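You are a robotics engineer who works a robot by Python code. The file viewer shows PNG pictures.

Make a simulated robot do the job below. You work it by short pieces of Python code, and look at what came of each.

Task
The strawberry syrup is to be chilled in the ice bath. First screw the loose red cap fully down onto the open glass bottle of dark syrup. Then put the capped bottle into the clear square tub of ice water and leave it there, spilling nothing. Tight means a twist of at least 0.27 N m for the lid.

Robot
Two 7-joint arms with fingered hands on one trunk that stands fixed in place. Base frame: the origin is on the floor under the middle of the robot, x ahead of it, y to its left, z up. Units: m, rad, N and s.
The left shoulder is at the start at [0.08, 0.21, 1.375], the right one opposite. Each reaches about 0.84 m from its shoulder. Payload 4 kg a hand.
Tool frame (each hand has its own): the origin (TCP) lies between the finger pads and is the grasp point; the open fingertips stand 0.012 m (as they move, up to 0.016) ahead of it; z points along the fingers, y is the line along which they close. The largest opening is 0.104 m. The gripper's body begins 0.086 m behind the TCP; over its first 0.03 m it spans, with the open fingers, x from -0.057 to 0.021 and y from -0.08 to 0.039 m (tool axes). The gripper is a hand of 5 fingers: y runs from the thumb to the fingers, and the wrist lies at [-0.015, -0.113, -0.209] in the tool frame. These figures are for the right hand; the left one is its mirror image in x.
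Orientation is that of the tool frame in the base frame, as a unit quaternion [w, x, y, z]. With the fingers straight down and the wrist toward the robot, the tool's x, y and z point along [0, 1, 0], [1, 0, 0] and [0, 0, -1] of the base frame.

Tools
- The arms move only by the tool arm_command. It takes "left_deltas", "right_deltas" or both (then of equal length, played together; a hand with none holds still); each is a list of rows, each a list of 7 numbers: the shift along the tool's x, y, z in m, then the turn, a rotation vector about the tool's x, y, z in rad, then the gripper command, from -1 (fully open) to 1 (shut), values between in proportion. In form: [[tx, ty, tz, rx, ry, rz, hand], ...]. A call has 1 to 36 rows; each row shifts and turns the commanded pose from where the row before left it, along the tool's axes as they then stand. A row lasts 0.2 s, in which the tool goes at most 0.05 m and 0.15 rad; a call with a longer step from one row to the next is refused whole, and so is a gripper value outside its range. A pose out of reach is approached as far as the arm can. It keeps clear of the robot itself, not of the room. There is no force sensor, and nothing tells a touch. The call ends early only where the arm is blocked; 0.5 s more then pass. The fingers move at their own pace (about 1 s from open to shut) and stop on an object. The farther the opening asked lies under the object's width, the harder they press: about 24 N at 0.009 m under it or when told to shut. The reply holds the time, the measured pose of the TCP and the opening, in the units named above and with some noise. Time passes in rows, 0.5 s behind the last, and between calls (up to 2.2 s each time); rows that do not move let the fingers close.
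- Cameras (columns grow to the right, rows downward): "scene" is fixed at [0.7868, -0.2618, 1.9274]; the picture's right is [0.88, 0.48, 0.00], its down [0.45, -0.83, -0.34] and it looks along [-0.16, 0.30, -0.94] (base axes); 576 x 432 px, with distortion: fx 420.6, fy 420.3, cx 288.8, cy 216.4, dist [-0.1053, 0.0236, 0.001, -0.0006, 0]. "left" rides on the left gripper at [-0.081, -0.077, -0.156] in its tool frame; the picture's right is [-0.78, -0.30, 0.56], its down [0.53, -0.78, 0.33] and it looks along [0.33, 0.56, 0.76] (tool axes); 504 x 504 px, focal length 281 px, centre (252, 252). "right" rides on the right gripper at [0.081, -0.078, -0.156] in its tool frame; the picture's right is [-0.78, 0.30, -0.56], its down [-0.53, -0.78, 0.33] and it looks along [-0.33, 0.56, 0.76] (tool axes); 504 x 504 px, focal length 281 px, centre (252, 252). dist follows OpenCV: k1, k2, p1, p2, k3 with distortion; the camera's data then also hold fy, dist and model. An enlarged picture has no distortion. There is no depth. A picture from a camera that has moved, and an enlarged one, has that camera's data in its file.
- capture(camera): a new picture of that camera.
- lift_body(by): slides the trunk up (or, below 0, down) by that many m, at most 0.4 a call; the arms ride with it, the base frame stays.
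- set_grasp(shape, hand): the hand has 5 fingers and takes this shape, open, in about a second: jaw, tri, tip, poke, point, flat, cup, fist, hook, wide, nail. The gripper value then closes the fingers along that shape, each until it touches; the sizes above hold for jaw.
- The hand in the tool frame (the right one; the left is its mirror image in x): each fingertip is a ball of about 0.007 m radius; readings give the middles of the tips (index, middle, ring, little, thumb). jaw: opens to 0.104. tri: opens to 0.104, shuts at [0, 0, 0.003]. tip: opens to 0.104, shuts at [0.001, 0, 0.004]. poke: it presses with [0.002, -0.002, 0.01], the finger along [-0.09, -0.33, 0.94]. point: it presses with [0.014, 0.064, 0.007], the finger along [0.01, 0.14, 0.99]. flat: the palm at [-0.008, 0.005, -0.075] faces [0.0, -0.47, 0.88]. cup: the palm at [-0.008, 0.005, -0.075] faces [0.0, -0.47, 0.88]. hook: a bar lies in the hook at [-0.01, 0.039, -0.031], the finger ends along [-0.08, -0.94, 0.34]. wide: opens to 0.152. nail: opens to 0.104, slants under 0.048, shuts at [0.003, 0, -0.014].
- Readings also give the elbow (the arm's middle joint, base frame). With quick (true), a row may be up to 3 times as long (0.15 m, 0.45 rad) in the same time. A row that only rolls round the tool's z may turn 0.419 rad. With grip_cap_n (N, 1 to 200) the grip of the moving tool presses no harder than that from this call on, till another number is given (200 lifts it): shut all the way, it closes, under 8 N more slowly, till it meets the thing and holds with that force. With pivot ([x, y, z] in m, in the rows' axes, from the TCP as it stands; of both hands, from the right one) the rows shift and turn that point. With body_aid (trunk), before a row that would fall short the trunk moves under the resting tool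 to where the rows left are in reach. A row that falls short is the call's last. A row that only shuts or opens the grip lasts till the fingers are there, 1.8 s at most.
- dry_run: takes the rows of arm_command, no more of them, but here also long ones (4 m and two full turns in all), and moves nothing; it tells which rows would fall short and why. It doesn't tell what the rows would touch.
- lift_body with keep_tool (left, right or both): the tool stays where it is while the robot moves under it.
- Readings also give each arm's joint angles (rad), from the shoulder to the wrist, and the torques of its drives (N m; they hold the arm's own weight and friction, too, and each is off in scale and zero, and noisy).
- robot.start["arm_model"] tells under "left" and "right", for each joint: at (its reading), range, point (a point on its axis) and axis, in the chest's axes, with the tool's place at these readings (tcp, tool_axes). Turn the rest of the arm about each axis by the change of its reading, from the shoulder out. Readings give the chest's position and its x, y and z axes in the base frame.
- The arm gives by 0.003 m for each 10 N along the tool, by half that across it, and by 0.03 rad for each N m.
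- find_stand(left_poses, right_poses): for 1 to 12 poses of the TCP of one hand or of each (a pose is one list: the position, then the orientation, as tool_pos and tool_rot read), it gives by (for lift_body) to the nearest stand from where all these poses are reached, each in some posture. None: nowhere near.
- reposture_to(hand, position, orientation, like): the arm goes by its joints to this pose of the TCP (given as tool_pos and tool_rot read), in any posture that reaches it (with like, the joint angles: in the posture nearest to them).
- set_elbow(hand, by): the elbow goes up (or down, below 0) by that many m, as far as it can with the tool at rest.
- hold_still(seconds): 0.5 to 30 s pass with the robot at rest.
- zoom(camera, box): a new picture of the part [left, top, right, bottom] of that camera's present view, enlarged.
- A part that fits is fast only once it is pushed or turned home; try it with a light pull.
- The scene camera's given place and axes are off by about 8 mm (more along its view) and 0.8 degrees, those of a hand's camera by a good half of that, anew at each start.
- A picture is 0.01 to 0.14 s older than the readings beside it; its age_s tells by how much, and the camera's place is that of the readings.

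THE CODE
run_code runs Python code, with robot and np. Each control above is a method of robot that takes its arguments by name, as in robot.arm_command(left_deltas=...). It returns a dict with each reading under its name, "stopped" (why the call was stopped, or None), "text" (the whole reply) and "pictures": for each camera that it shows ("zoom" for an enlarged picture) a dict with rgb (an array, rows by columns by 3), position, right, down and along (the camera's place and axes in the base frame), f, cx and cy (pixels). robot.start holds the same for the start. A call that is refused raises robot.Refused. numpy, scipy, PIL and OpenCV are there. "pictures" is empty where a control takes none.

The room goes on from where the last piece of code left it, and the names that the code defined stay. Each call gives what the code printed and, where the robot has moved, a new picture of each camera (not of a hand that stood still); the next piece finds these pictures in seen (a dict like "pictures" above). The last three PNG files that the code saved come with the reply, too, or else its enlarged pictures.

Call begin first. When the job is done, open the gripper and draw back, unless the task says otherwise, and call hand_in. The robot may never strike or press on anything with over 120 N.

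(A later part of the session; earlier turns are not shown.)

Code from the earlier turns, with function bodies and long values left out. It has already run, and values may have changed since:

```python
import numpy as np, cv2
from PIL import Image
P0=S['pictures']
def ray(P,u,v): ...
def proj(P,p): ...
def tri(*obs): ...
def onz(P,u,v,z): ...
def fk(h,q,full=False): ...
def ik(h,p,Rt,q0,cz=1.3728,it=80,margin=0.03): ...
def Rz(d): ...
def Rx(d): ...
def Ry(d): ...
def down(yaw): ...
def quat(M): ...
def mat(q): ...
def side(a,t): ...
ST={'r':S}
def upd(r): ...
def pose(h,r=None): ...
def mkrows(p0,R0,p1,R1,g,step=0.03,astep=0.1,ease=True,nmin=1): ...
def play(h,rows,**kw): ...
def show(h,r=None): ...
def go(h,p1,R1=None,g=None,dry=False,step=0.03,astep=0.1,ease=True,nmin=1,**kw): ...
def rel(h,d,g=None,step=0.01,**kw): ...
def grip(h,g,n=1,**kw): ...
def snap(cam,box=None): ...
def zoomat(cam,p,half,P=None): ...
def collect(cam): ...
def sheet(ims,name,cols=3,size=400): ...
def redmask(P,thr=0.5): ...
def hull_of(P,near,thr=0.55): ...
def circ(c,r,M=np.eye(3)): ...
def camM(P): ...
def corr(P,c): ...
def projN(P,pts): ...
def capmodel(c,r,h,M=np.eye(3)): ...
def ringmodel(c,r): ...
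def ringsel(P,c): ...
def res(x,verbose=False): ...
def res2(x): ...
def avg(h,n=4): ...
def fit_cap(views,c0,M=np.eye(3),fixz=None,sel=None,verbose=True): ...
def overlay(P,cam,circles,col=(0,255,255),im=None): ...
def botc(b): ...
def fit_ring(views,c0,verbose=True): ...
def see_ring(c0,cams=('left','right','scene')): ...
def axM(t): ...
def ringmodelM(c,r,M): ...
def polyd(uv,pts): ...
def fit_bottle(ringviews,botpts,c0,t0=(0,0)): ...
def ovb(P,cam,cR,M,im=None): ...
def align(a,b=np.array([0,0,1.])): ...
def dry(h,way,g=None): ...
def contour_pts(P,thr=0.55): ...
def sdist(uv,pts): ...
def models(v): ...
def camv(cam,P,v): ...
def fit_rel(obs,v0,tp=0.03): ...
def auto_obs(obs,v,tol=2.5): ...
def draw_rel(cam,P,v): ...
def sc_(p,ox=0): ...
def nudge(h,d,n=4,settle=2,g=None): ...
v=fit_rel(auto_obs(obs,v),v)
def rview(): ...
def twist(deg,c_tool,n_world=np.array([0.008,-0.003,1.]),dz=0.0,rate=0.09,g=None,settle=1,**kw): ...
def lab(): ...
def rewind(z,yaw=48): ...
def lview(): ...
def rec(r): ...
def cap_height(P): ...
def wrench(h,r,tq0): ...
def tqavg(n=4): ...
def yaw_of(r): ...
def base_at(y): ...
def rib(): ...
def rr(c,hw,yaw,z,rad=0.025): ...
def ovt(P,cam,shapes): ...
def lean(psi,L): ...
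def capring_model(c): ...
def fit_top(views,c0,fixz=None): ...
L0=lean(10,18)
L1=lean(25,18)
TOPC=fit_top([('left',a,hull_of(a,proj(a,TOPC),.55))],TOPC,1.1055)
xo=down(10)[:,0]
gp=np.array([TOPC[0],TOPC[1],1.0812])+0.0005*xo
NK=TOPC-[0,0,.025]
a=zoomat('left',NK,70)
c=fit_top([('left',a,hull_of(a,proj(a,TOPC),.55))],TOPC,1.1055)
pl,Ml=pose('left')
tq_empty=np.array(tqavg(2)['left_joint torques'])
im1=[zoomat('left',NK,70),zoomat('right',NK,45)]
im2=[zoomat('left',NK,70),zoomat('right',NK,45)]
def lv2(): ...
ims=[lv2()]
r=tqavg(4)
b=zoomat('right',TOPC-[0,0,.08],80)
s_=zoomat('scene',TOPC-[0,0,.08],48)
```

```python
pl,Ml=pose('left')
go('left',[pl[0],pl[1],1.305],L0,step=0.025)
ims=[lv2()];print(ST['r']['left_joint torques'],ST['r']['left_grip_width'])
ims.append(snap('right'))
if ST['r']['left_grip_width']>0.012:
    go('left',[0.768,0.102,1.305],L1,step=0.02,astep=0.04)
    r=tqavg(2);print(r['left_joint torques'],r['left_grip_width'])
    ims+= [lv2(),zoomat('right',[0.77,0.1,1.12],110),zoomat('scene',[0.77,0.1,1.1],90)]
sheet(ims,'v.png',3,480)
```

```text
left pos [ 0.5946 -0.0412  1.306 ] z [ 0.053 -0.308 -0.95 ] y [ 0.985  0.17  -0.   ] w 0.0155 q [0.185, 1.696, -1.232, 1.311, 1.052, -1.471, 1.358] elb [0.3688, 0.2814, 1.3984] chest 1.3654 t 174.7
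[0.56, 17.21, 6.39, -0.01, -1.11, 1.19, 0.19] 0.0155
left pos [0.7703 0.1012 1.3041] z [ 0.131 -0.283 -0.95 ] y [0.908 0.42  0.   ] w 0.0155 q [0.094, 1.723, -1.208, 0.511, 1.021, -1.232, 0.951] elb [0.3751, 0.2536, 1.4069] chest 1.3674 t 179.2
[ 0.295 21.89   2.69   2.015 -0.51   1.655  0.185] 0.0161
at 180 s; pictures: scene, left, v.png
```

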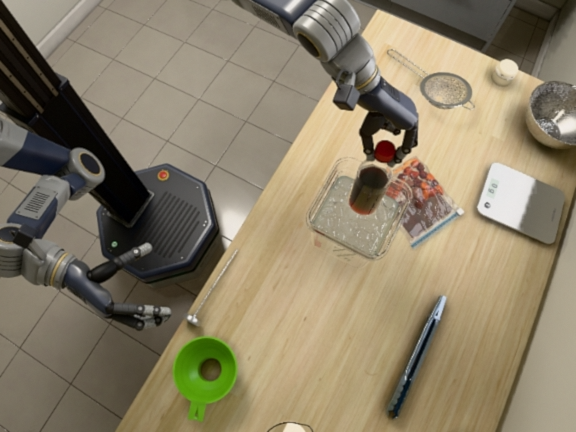

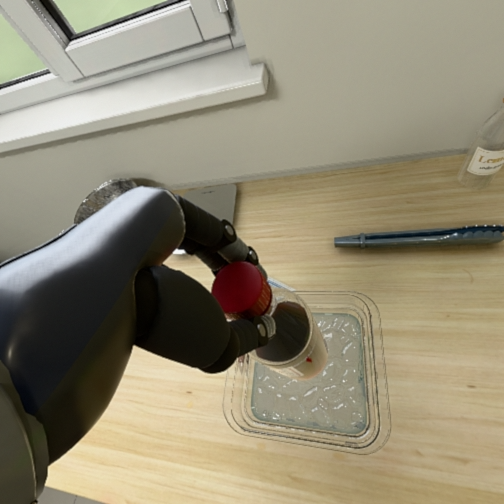

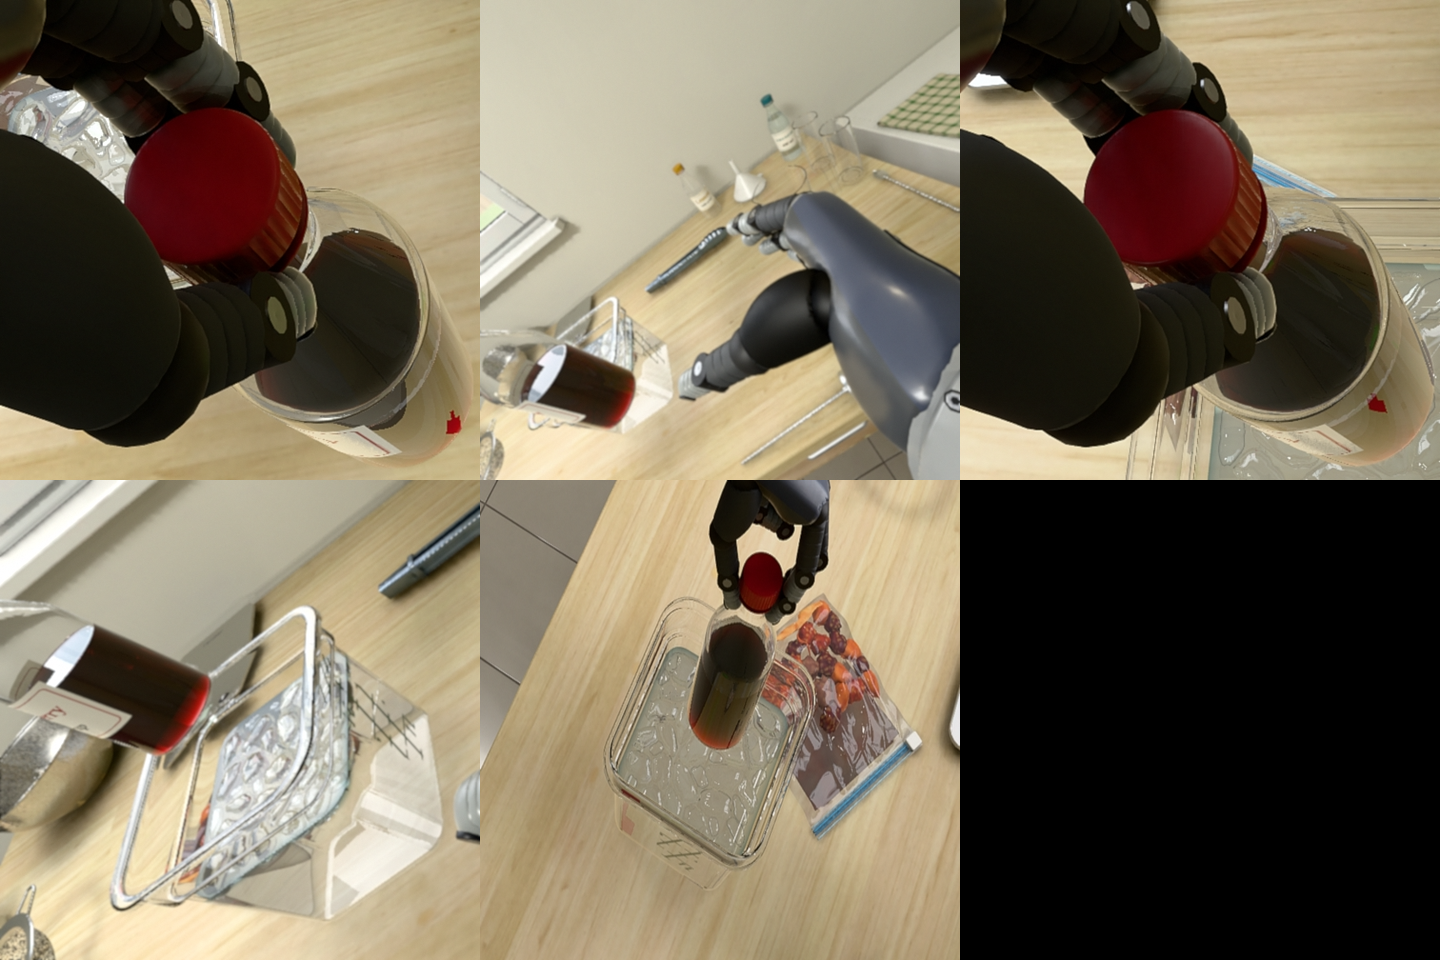

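```python
go('left',[0.769,0.103,1.235],L1,step=0.012)
r=tqavg(3);tq_h=np.array(r['left_joint torques']);print(tq_h)
def tv(): return zoomat('right',[0.77,0.1,1.03],100)
ims=[tv()]
for i in range(4):
    upd(robot.lift_body(by=-0.03));r=tqavg(2);W=wrench('left',r,tq_h)
    print(r['left_tool_pos'],W.round(2),r['left_grip_width']);ims.append(tv())
    if W[2]<-6.5 or r['left_grip_width']<0.012: break
ims.append(zoomat('scene',[0.77,0.1,1.05],70))
sheet(ims,'v.png',3,480)
```

```text
left pos [0.7681 0.1039 1.2369] z [ 0.134 -0.282 -0.95 ] y [0.908 0.42  0.003] w 0.0157 q [0.164, 1.602, -1.279, 0.648, 0.998, -1.145, 1.047] elb [0.3725, 0.2786, 1.3672] chest 1.365 t 182.2
[ 0.2233 21.65    3.6633  1.7933 -0.6067  1.57    0.1633]
[0.7685, 0.1047, 1.2062] [-0.22  0.18 -0.1  -0.01 -0.02  0.05] 0.0157
[0.7693, 0.103, 1.176] [-0.31  0.17 -1.05 -0.01 -0.03  0.04] 0.0157
[0.768, 0.1042, 1.1475] [-0.22  0.11 -2.14  0.   -0.02  0.03] 0.0161
[0.7682, 0.1035, 1.1156] [-0.27  0.13 -3.28 -0.01 -0.02  0.02] 0.0161
at 192 s; pictures: scene, right, left, v.png
```

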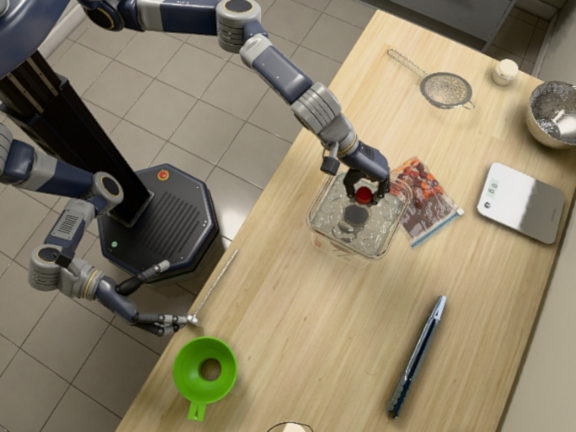

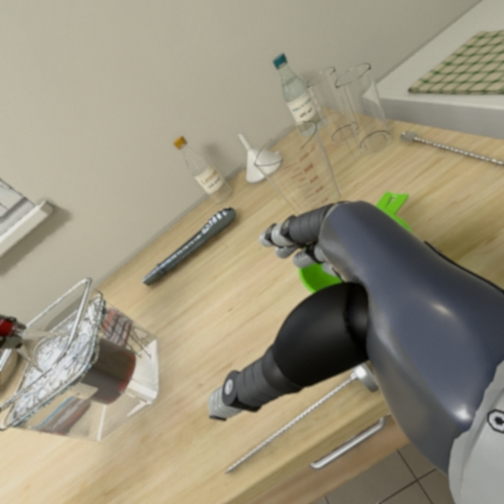

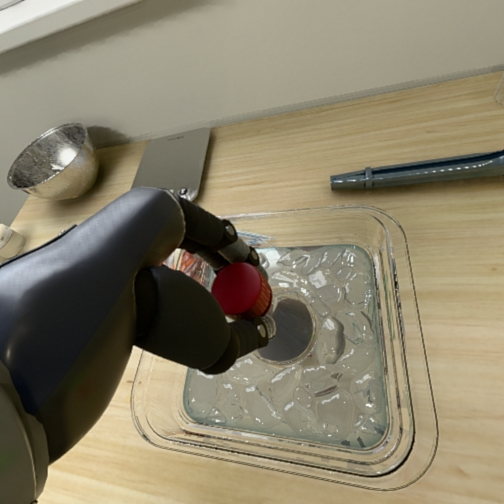

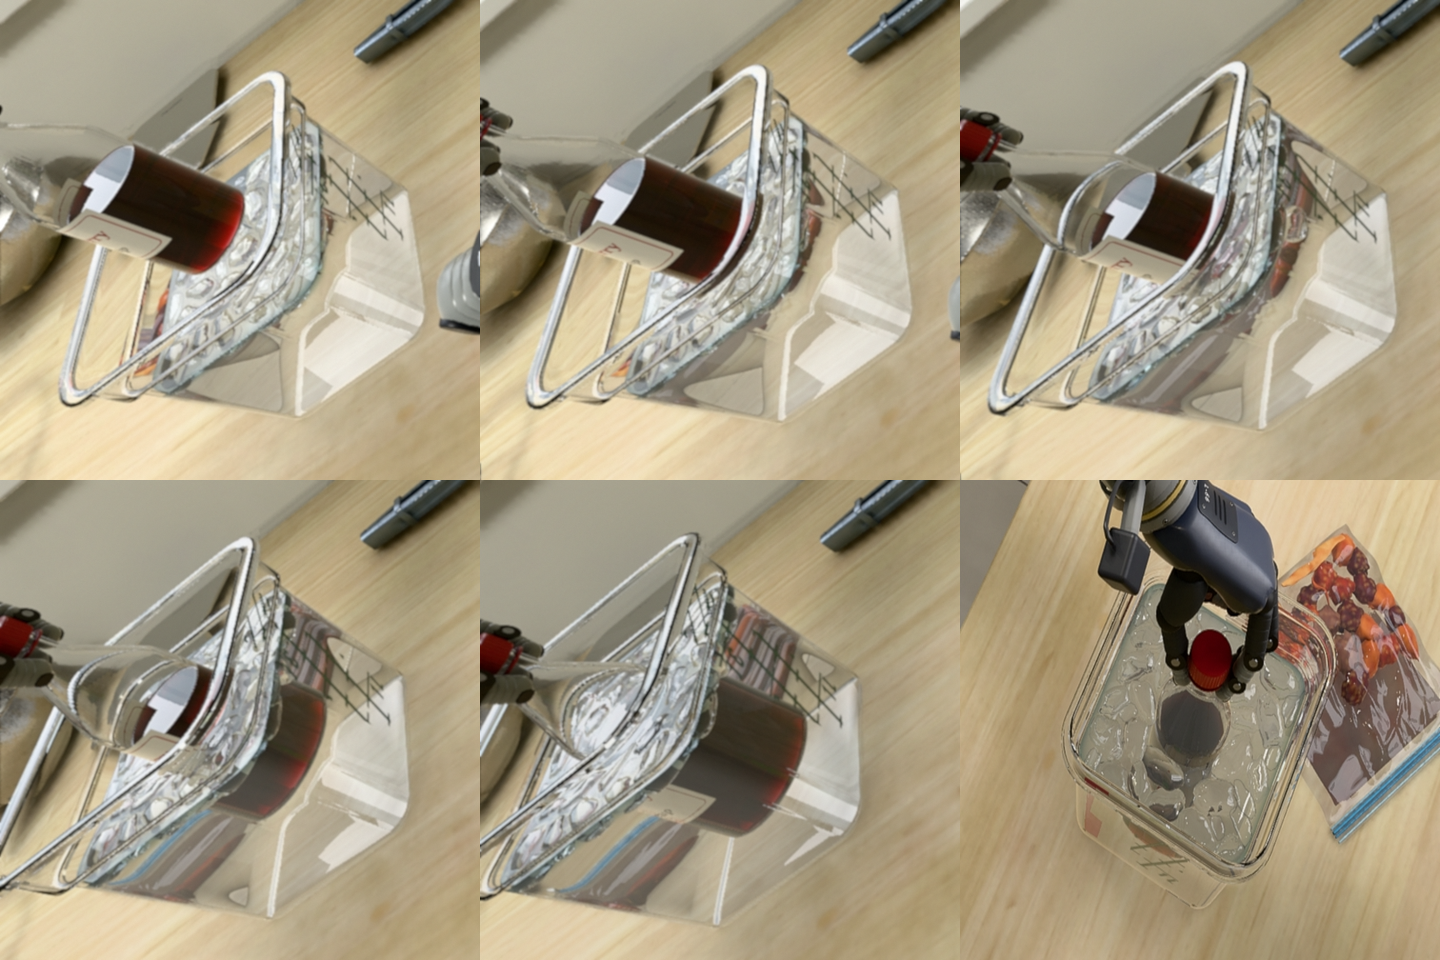

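```python
upd(robot.lift_body(by=-0.022));r=tqavg(3);print(r['left_tool_pos'],wrench('left',r,tq_h).round(2))
for i in range(9):
    nudge('left',[0,0,-0.002],n=1,settle=1);r=tqavg(2);W=wrench('left',r,tq_h);print('    ',r['left_tool_pos'],W.round(2))
    if W[2]<-5.3: break
sheet([tv(),zoomat('scene',[0.77,0.1,1.05],70),lv2()],'v.png',3,500)
```

```text
[0.7678, 0.1024, 1.0958] [-0.09  0.06 -4.22  0.   -0.01  0.02]
left [0.7691, 0.104, 1.0918] tq [0.28, 19.16, 2.69, 1.68, -0.46, 1.09, 0.12] w 0.0154
     [0.769, 0.104, 1.0921] [ 0.11  0.02 -4.47 -0.01 -0.   -0.01]
left [0.7679, 0.103, 1.0902] tq [0.07, 18.49, 2.59, 1.55, -0.51, 0.96, 0.1] w 0.0154
     [0.7678, 0.103, 1.0902] [-0.12  0.06 -4.2  -0.01 -0.   -0.01]
left [0.769, 0.1034, 1.0882] tq [0.63, 18.32, 2.6, 1.58, -0.5, 0.93, 0.12] w 0.0153
     [0.7689, 0.1035, 1.0882] [-0.11  0.02 -4.27  0.   -0.    0.  ]
left [0.7684, 0.1033, 1.0859] tq [0.38, 18.43, 2.56, 1.73, -0.5, 1.08, 0.12] w 0.0153
     [0.7683, 0.1033, 1.0861] [-0.    0.06 -4.43 -0.01  0.   -0.02]
left [0.768, 0.1033, 1.0856] tq [-0.1, 16.79, 2.38, 0.93, -0.29, 0.71, -0.01] w 0.0153
     [0.7679, 0.1032, 1.0855] [-0.37  0.21 -7.52 -0.02  0.01 -0.01]
at 206 s; pictures: scene, right, left, v.png
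```

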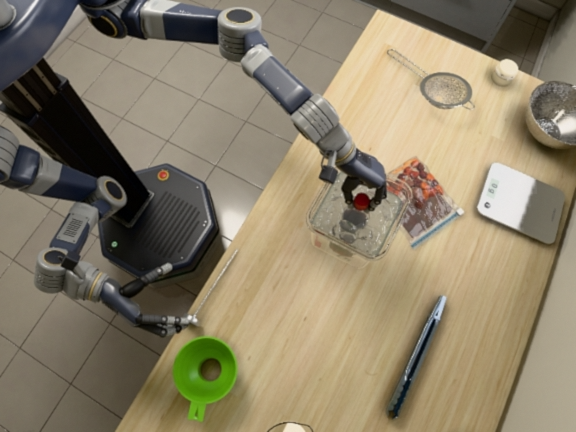

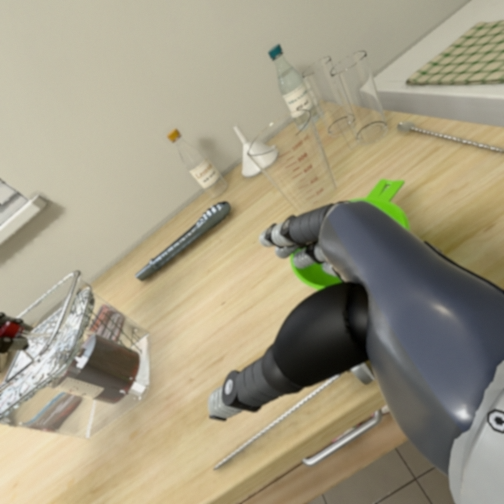

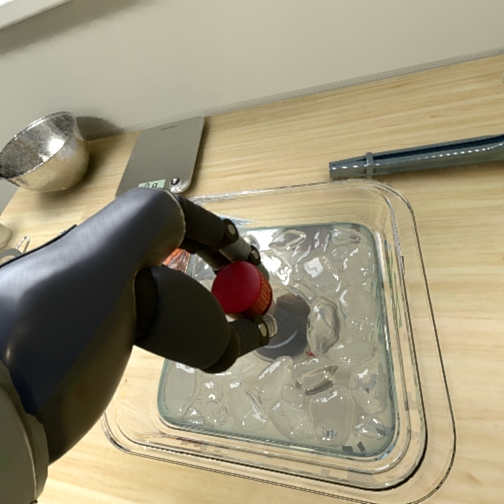

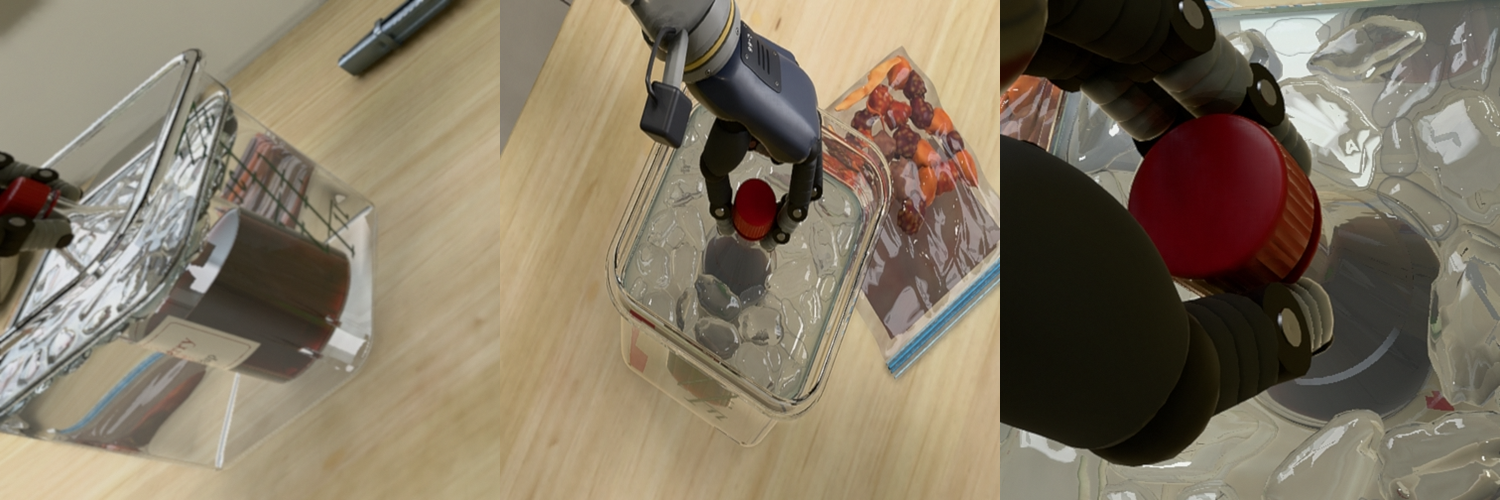

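```python
ims=[lv2()]
for g in (0.62,0.48,0.3,0.0):
    r=grip('left',g,n=2);print('   ',wrench('left',r,tq_h).round(2));ims.append(lv2())
upd(robot.hold_still(seconds=2));ims.append(lv2())
sheet(ims,'v.png',3,450)
```

```text
left w 0.0215 [[-0.0107, 0.015, 0.0037], [0.0082, 0.017, 0.004], [0.0259, -0.0037, -0.0658], [0.0369, -0.0041, -0.0692], [-0.0016, -0.0219, 0.0029]]
    [ 0.43  0.15 -6.62  0.01 -0.01 -0.  ]
left w 0.0266 [[-0.0086, 0.0198, 0.0039], [0.0086, 0.0196, 0.0038], [0.0252, -0.006, -0.0598], [0.0377, -0.0087, -0.0648], [0.0001, -0.0226, 0.0025]]
    [-0.05  0.09 -5.6  -0.    0.   -0.  ]
left w 0.0354 [[-0.0082, 0.0248, 0.0039], [0.0096, 0.0249, 0.0042], [0.0252, -0.0075, -0.0544], [0.0361, -0.0083, -0.0624], [-0.0003, -0.0255, 0.0029]]
    [ 0.08  0.02 -5.88  0.01 -0.01  0.01]
left w 0.0507 [[-0.0098, 0.0327, 0.0046], [0.0089, 0.0332, 0.0042], [0.0252, -0.0075, -0.0544], [0.0361, -0.0083, -0.0624], [0.0009, -0.0337, 0.0029]]
    [-0.02  0.   -5.75  0.01 -0.01 -0.  ]
at 212 s; pictures: scene, left, v.png
```

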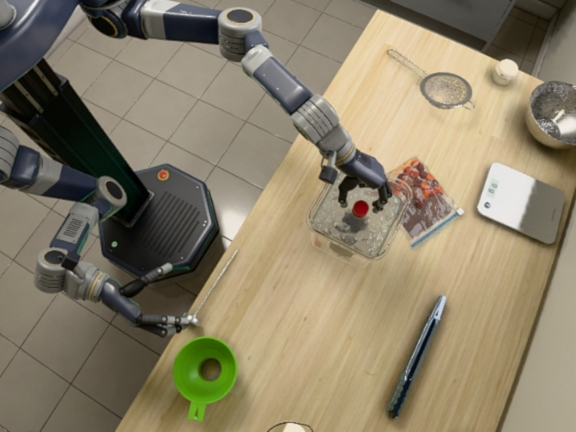

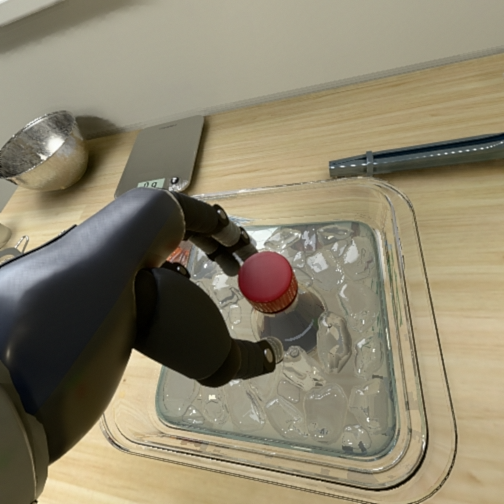

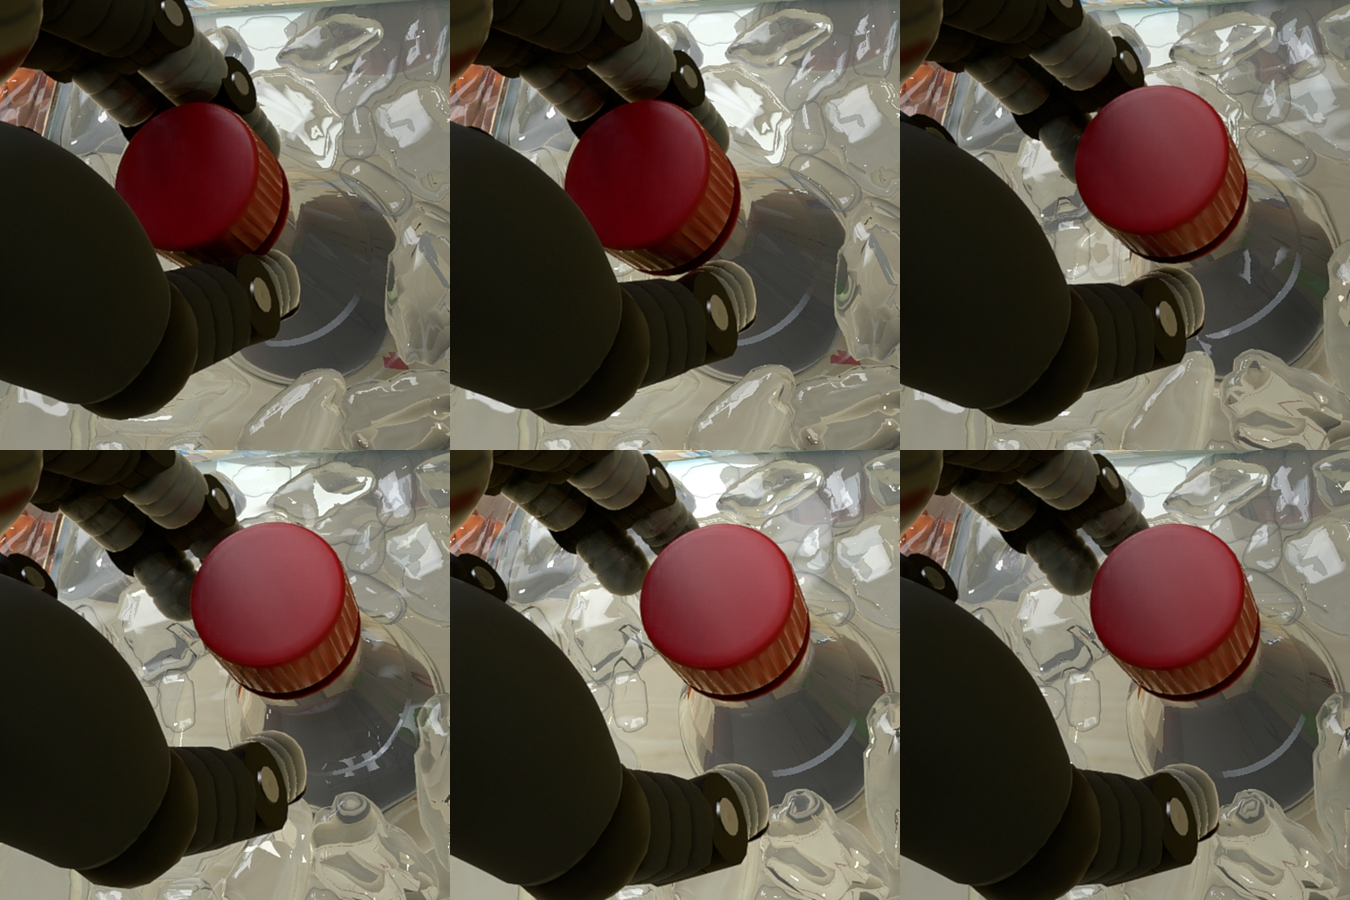

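```python
r=grip('left',-0.25)
rel('left',[0,0,0.05],step=0.01)
upd(robot.lift_body(by=0.09))
a=zoomat('left',[0.773,0.09,1.09],110)
go('left',[0.56,0.17,1.26],lean(20,18),g=-1.0,step=0.035)
show('right')
TP=np.array([0.774,0.09,1.1085])
def chk():
    s_=zoomat('scene',TP,48);l=zoomat('left',TP,45)
    vs=[(cam,P,hull_of(P,proj(P,TP),.5)) for cam,P in (('left',l),('scene',s_)) if P is not None]
    return fit_top(vs[-1:],TP,1.1085),s_,l
c1,s1,l1=chk()
upd(robot.hold_still(seconds=5))
c2,s2,l2=chk()
sheet([a,tv(),zoomat('scene',[0.77,0.1,1.03],80),l2,s2,zoomat('right',TP,40)],'v.png',3,500)
```

```text
left w 0.0643 [[-0.0095, 0.0383, 0.004], [0.0088, 0.0388, 0.0037], [0.0252, -0.0075, -0.0544], [0.0361, -0.0083, -0.0624], [-0.0001, -0.0399, 0.003]]
left pos [0.7685 0.1021 1.1336] z [ 0.131 -0.286 -0.949] y [ 0.908  0.42  -0.001] w 0.0643 q [0.126, 1.672, -1.237, 0.571, 1.018, -1.197, 0.99] elb [0.3726, 0.266, 1.2486] chest 1.2225 t 215.1
left pos [0.5604 0.1703 1.261 ] z [ 0.112 -0.289 -0.951] y [0.937 0.35  0.004] w 0.0963 q [0.785, 1.639, -1.098, 1.684, 1.157, -1.548, 1.283] elb [0.2812, 0.4373, 1.327] chest 1.3156 t 219.3
right pos [ 0.5304 -0.249   1.1774] z [ 0.607  0.718 -0.34 ] y [ 0.763 -0.646 -0.001] w 0.1034 q [-0.473, 0.459, 1.133, 2.072, 0.565, -1.407, 0.525] elb [0.1815, -0.1349, 1.044] chest 1.3156 t 219.3
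top [0.7744 0.0902 1.1085] rms 0.34
top [0.7744 0.0902 1.1085] rms 0.33
at 225 s; pictures: scene, right, left, v.png
```

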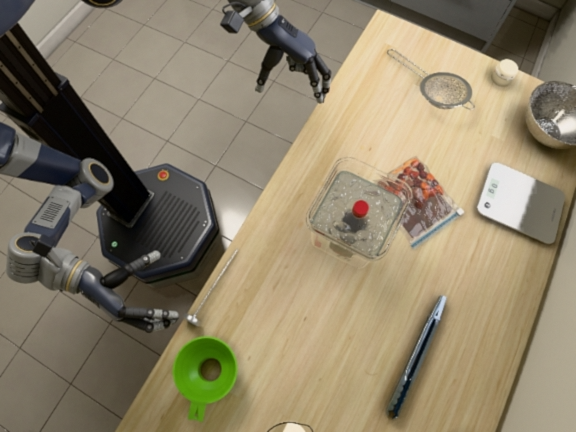

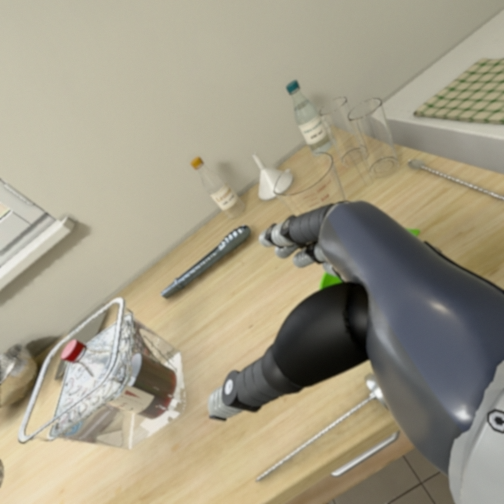

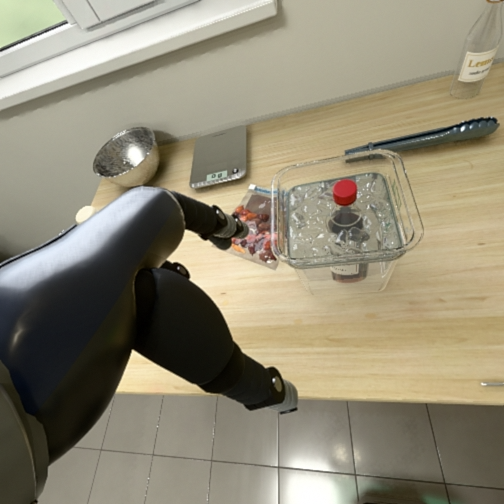

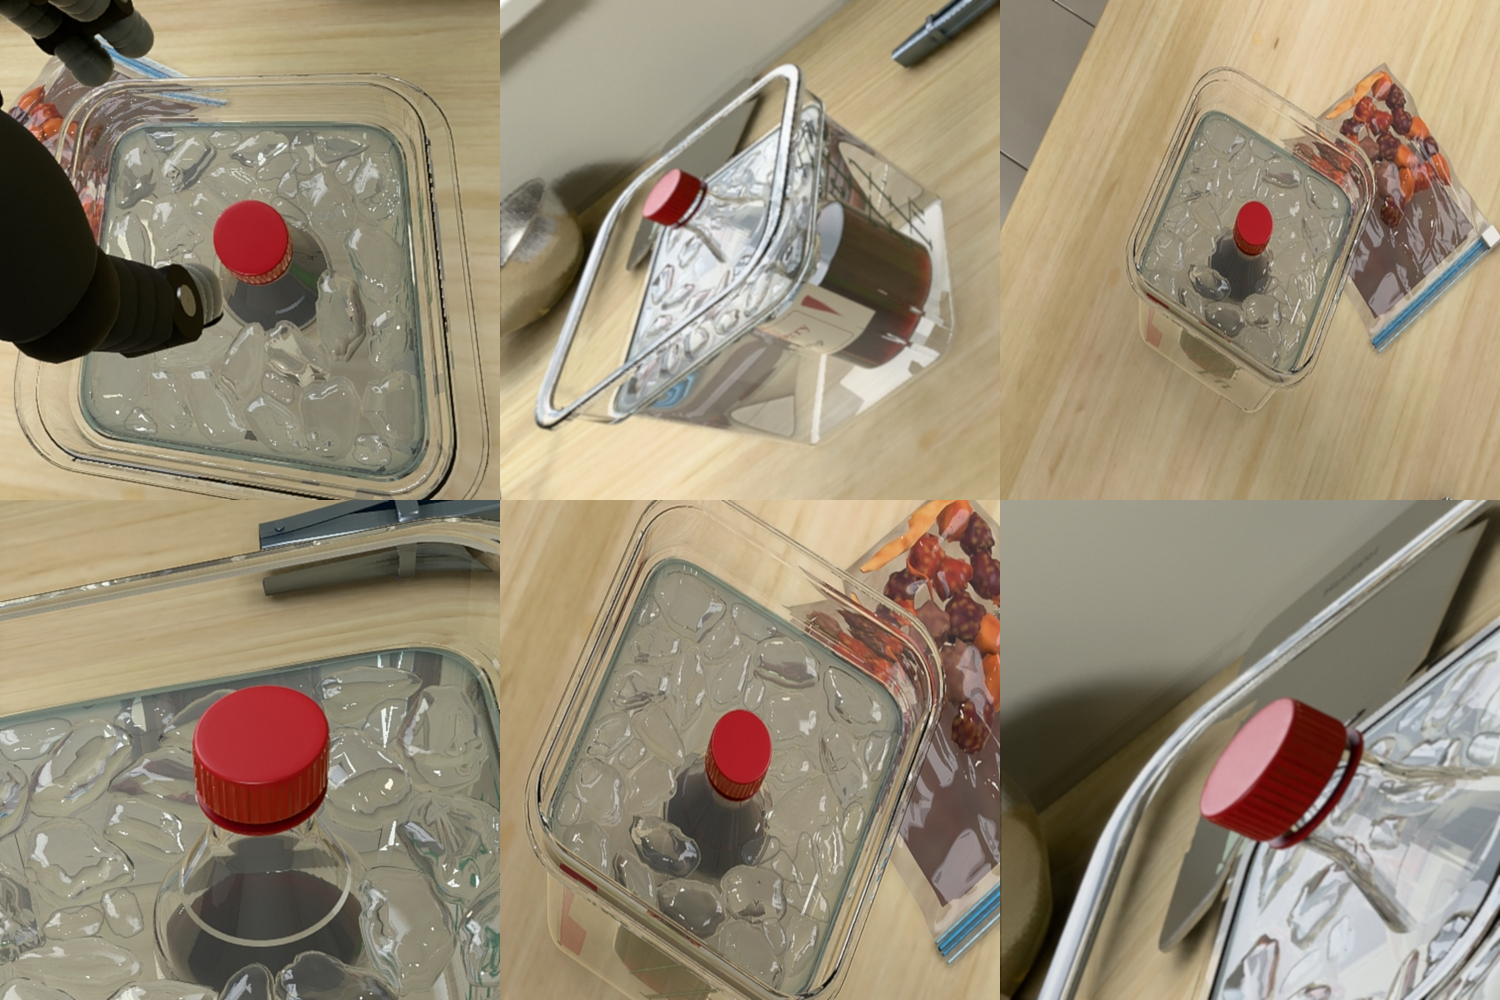

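```python
P=zoomat('right',TP,40)
v_save=v.copy()
tri_top=fit_top([('right',P,hull_of(P,proj(P,TP),.6))],TP,1.1085)
v[5:8]=tri_top-[0,0,.0192];v[8:10]=0;v[10:13]=0
try: cap_height(P)
except Exception as e: print(e)
v=v_save
now=snap('scene')['rgb'];st=P0['scene']['rgb']
d=np.abs(cv2.GaussianBlur(now,(0,0),1).astype(float)*st.mean()/now.mean()-cv2.GaussianBlur(st,(0,0),1)).max(2)
Image.fromarray(np.hstack([st,now,np.dstack([np.clip(d*4,0,255).astype(np.uint8)]*3)])).save('v.png')
```

```text
top [0.7749 0.0924 1.1085] rms 2.04
cap top above ring centre 0.01795 gap to ring top 0.00155 [ 0.7674  0.0843  1.0941 -0.5539  0.5306] rms 0.81 37 40
at 228 s; pictures: v.png
```

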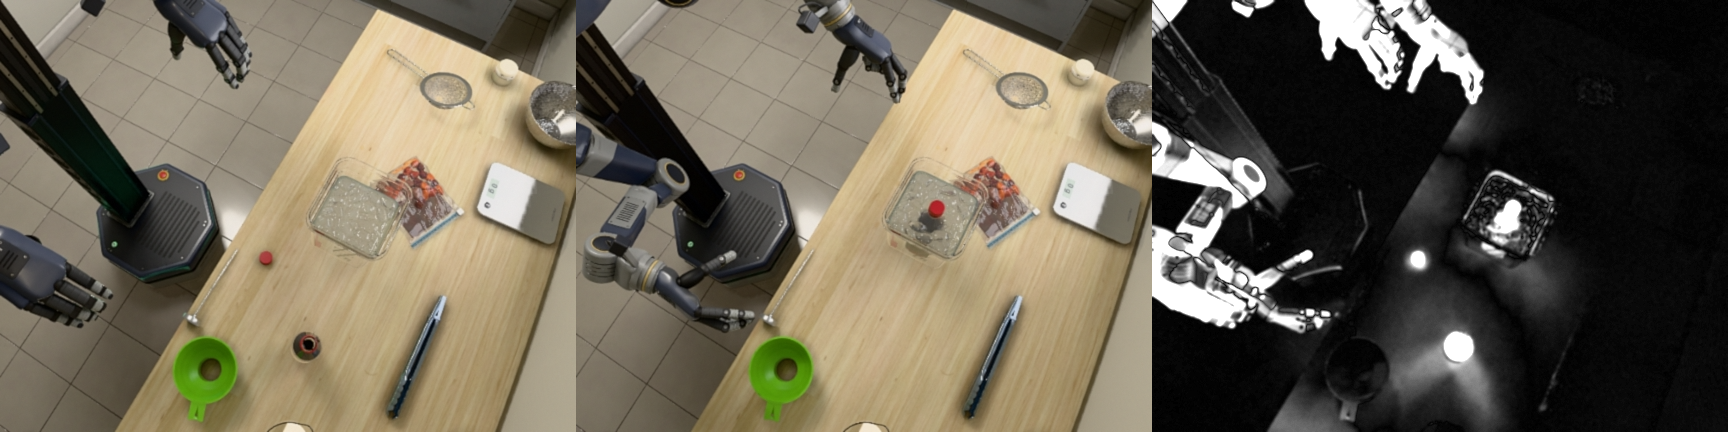

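Request:
hand_in()

```text
Handed in.
```

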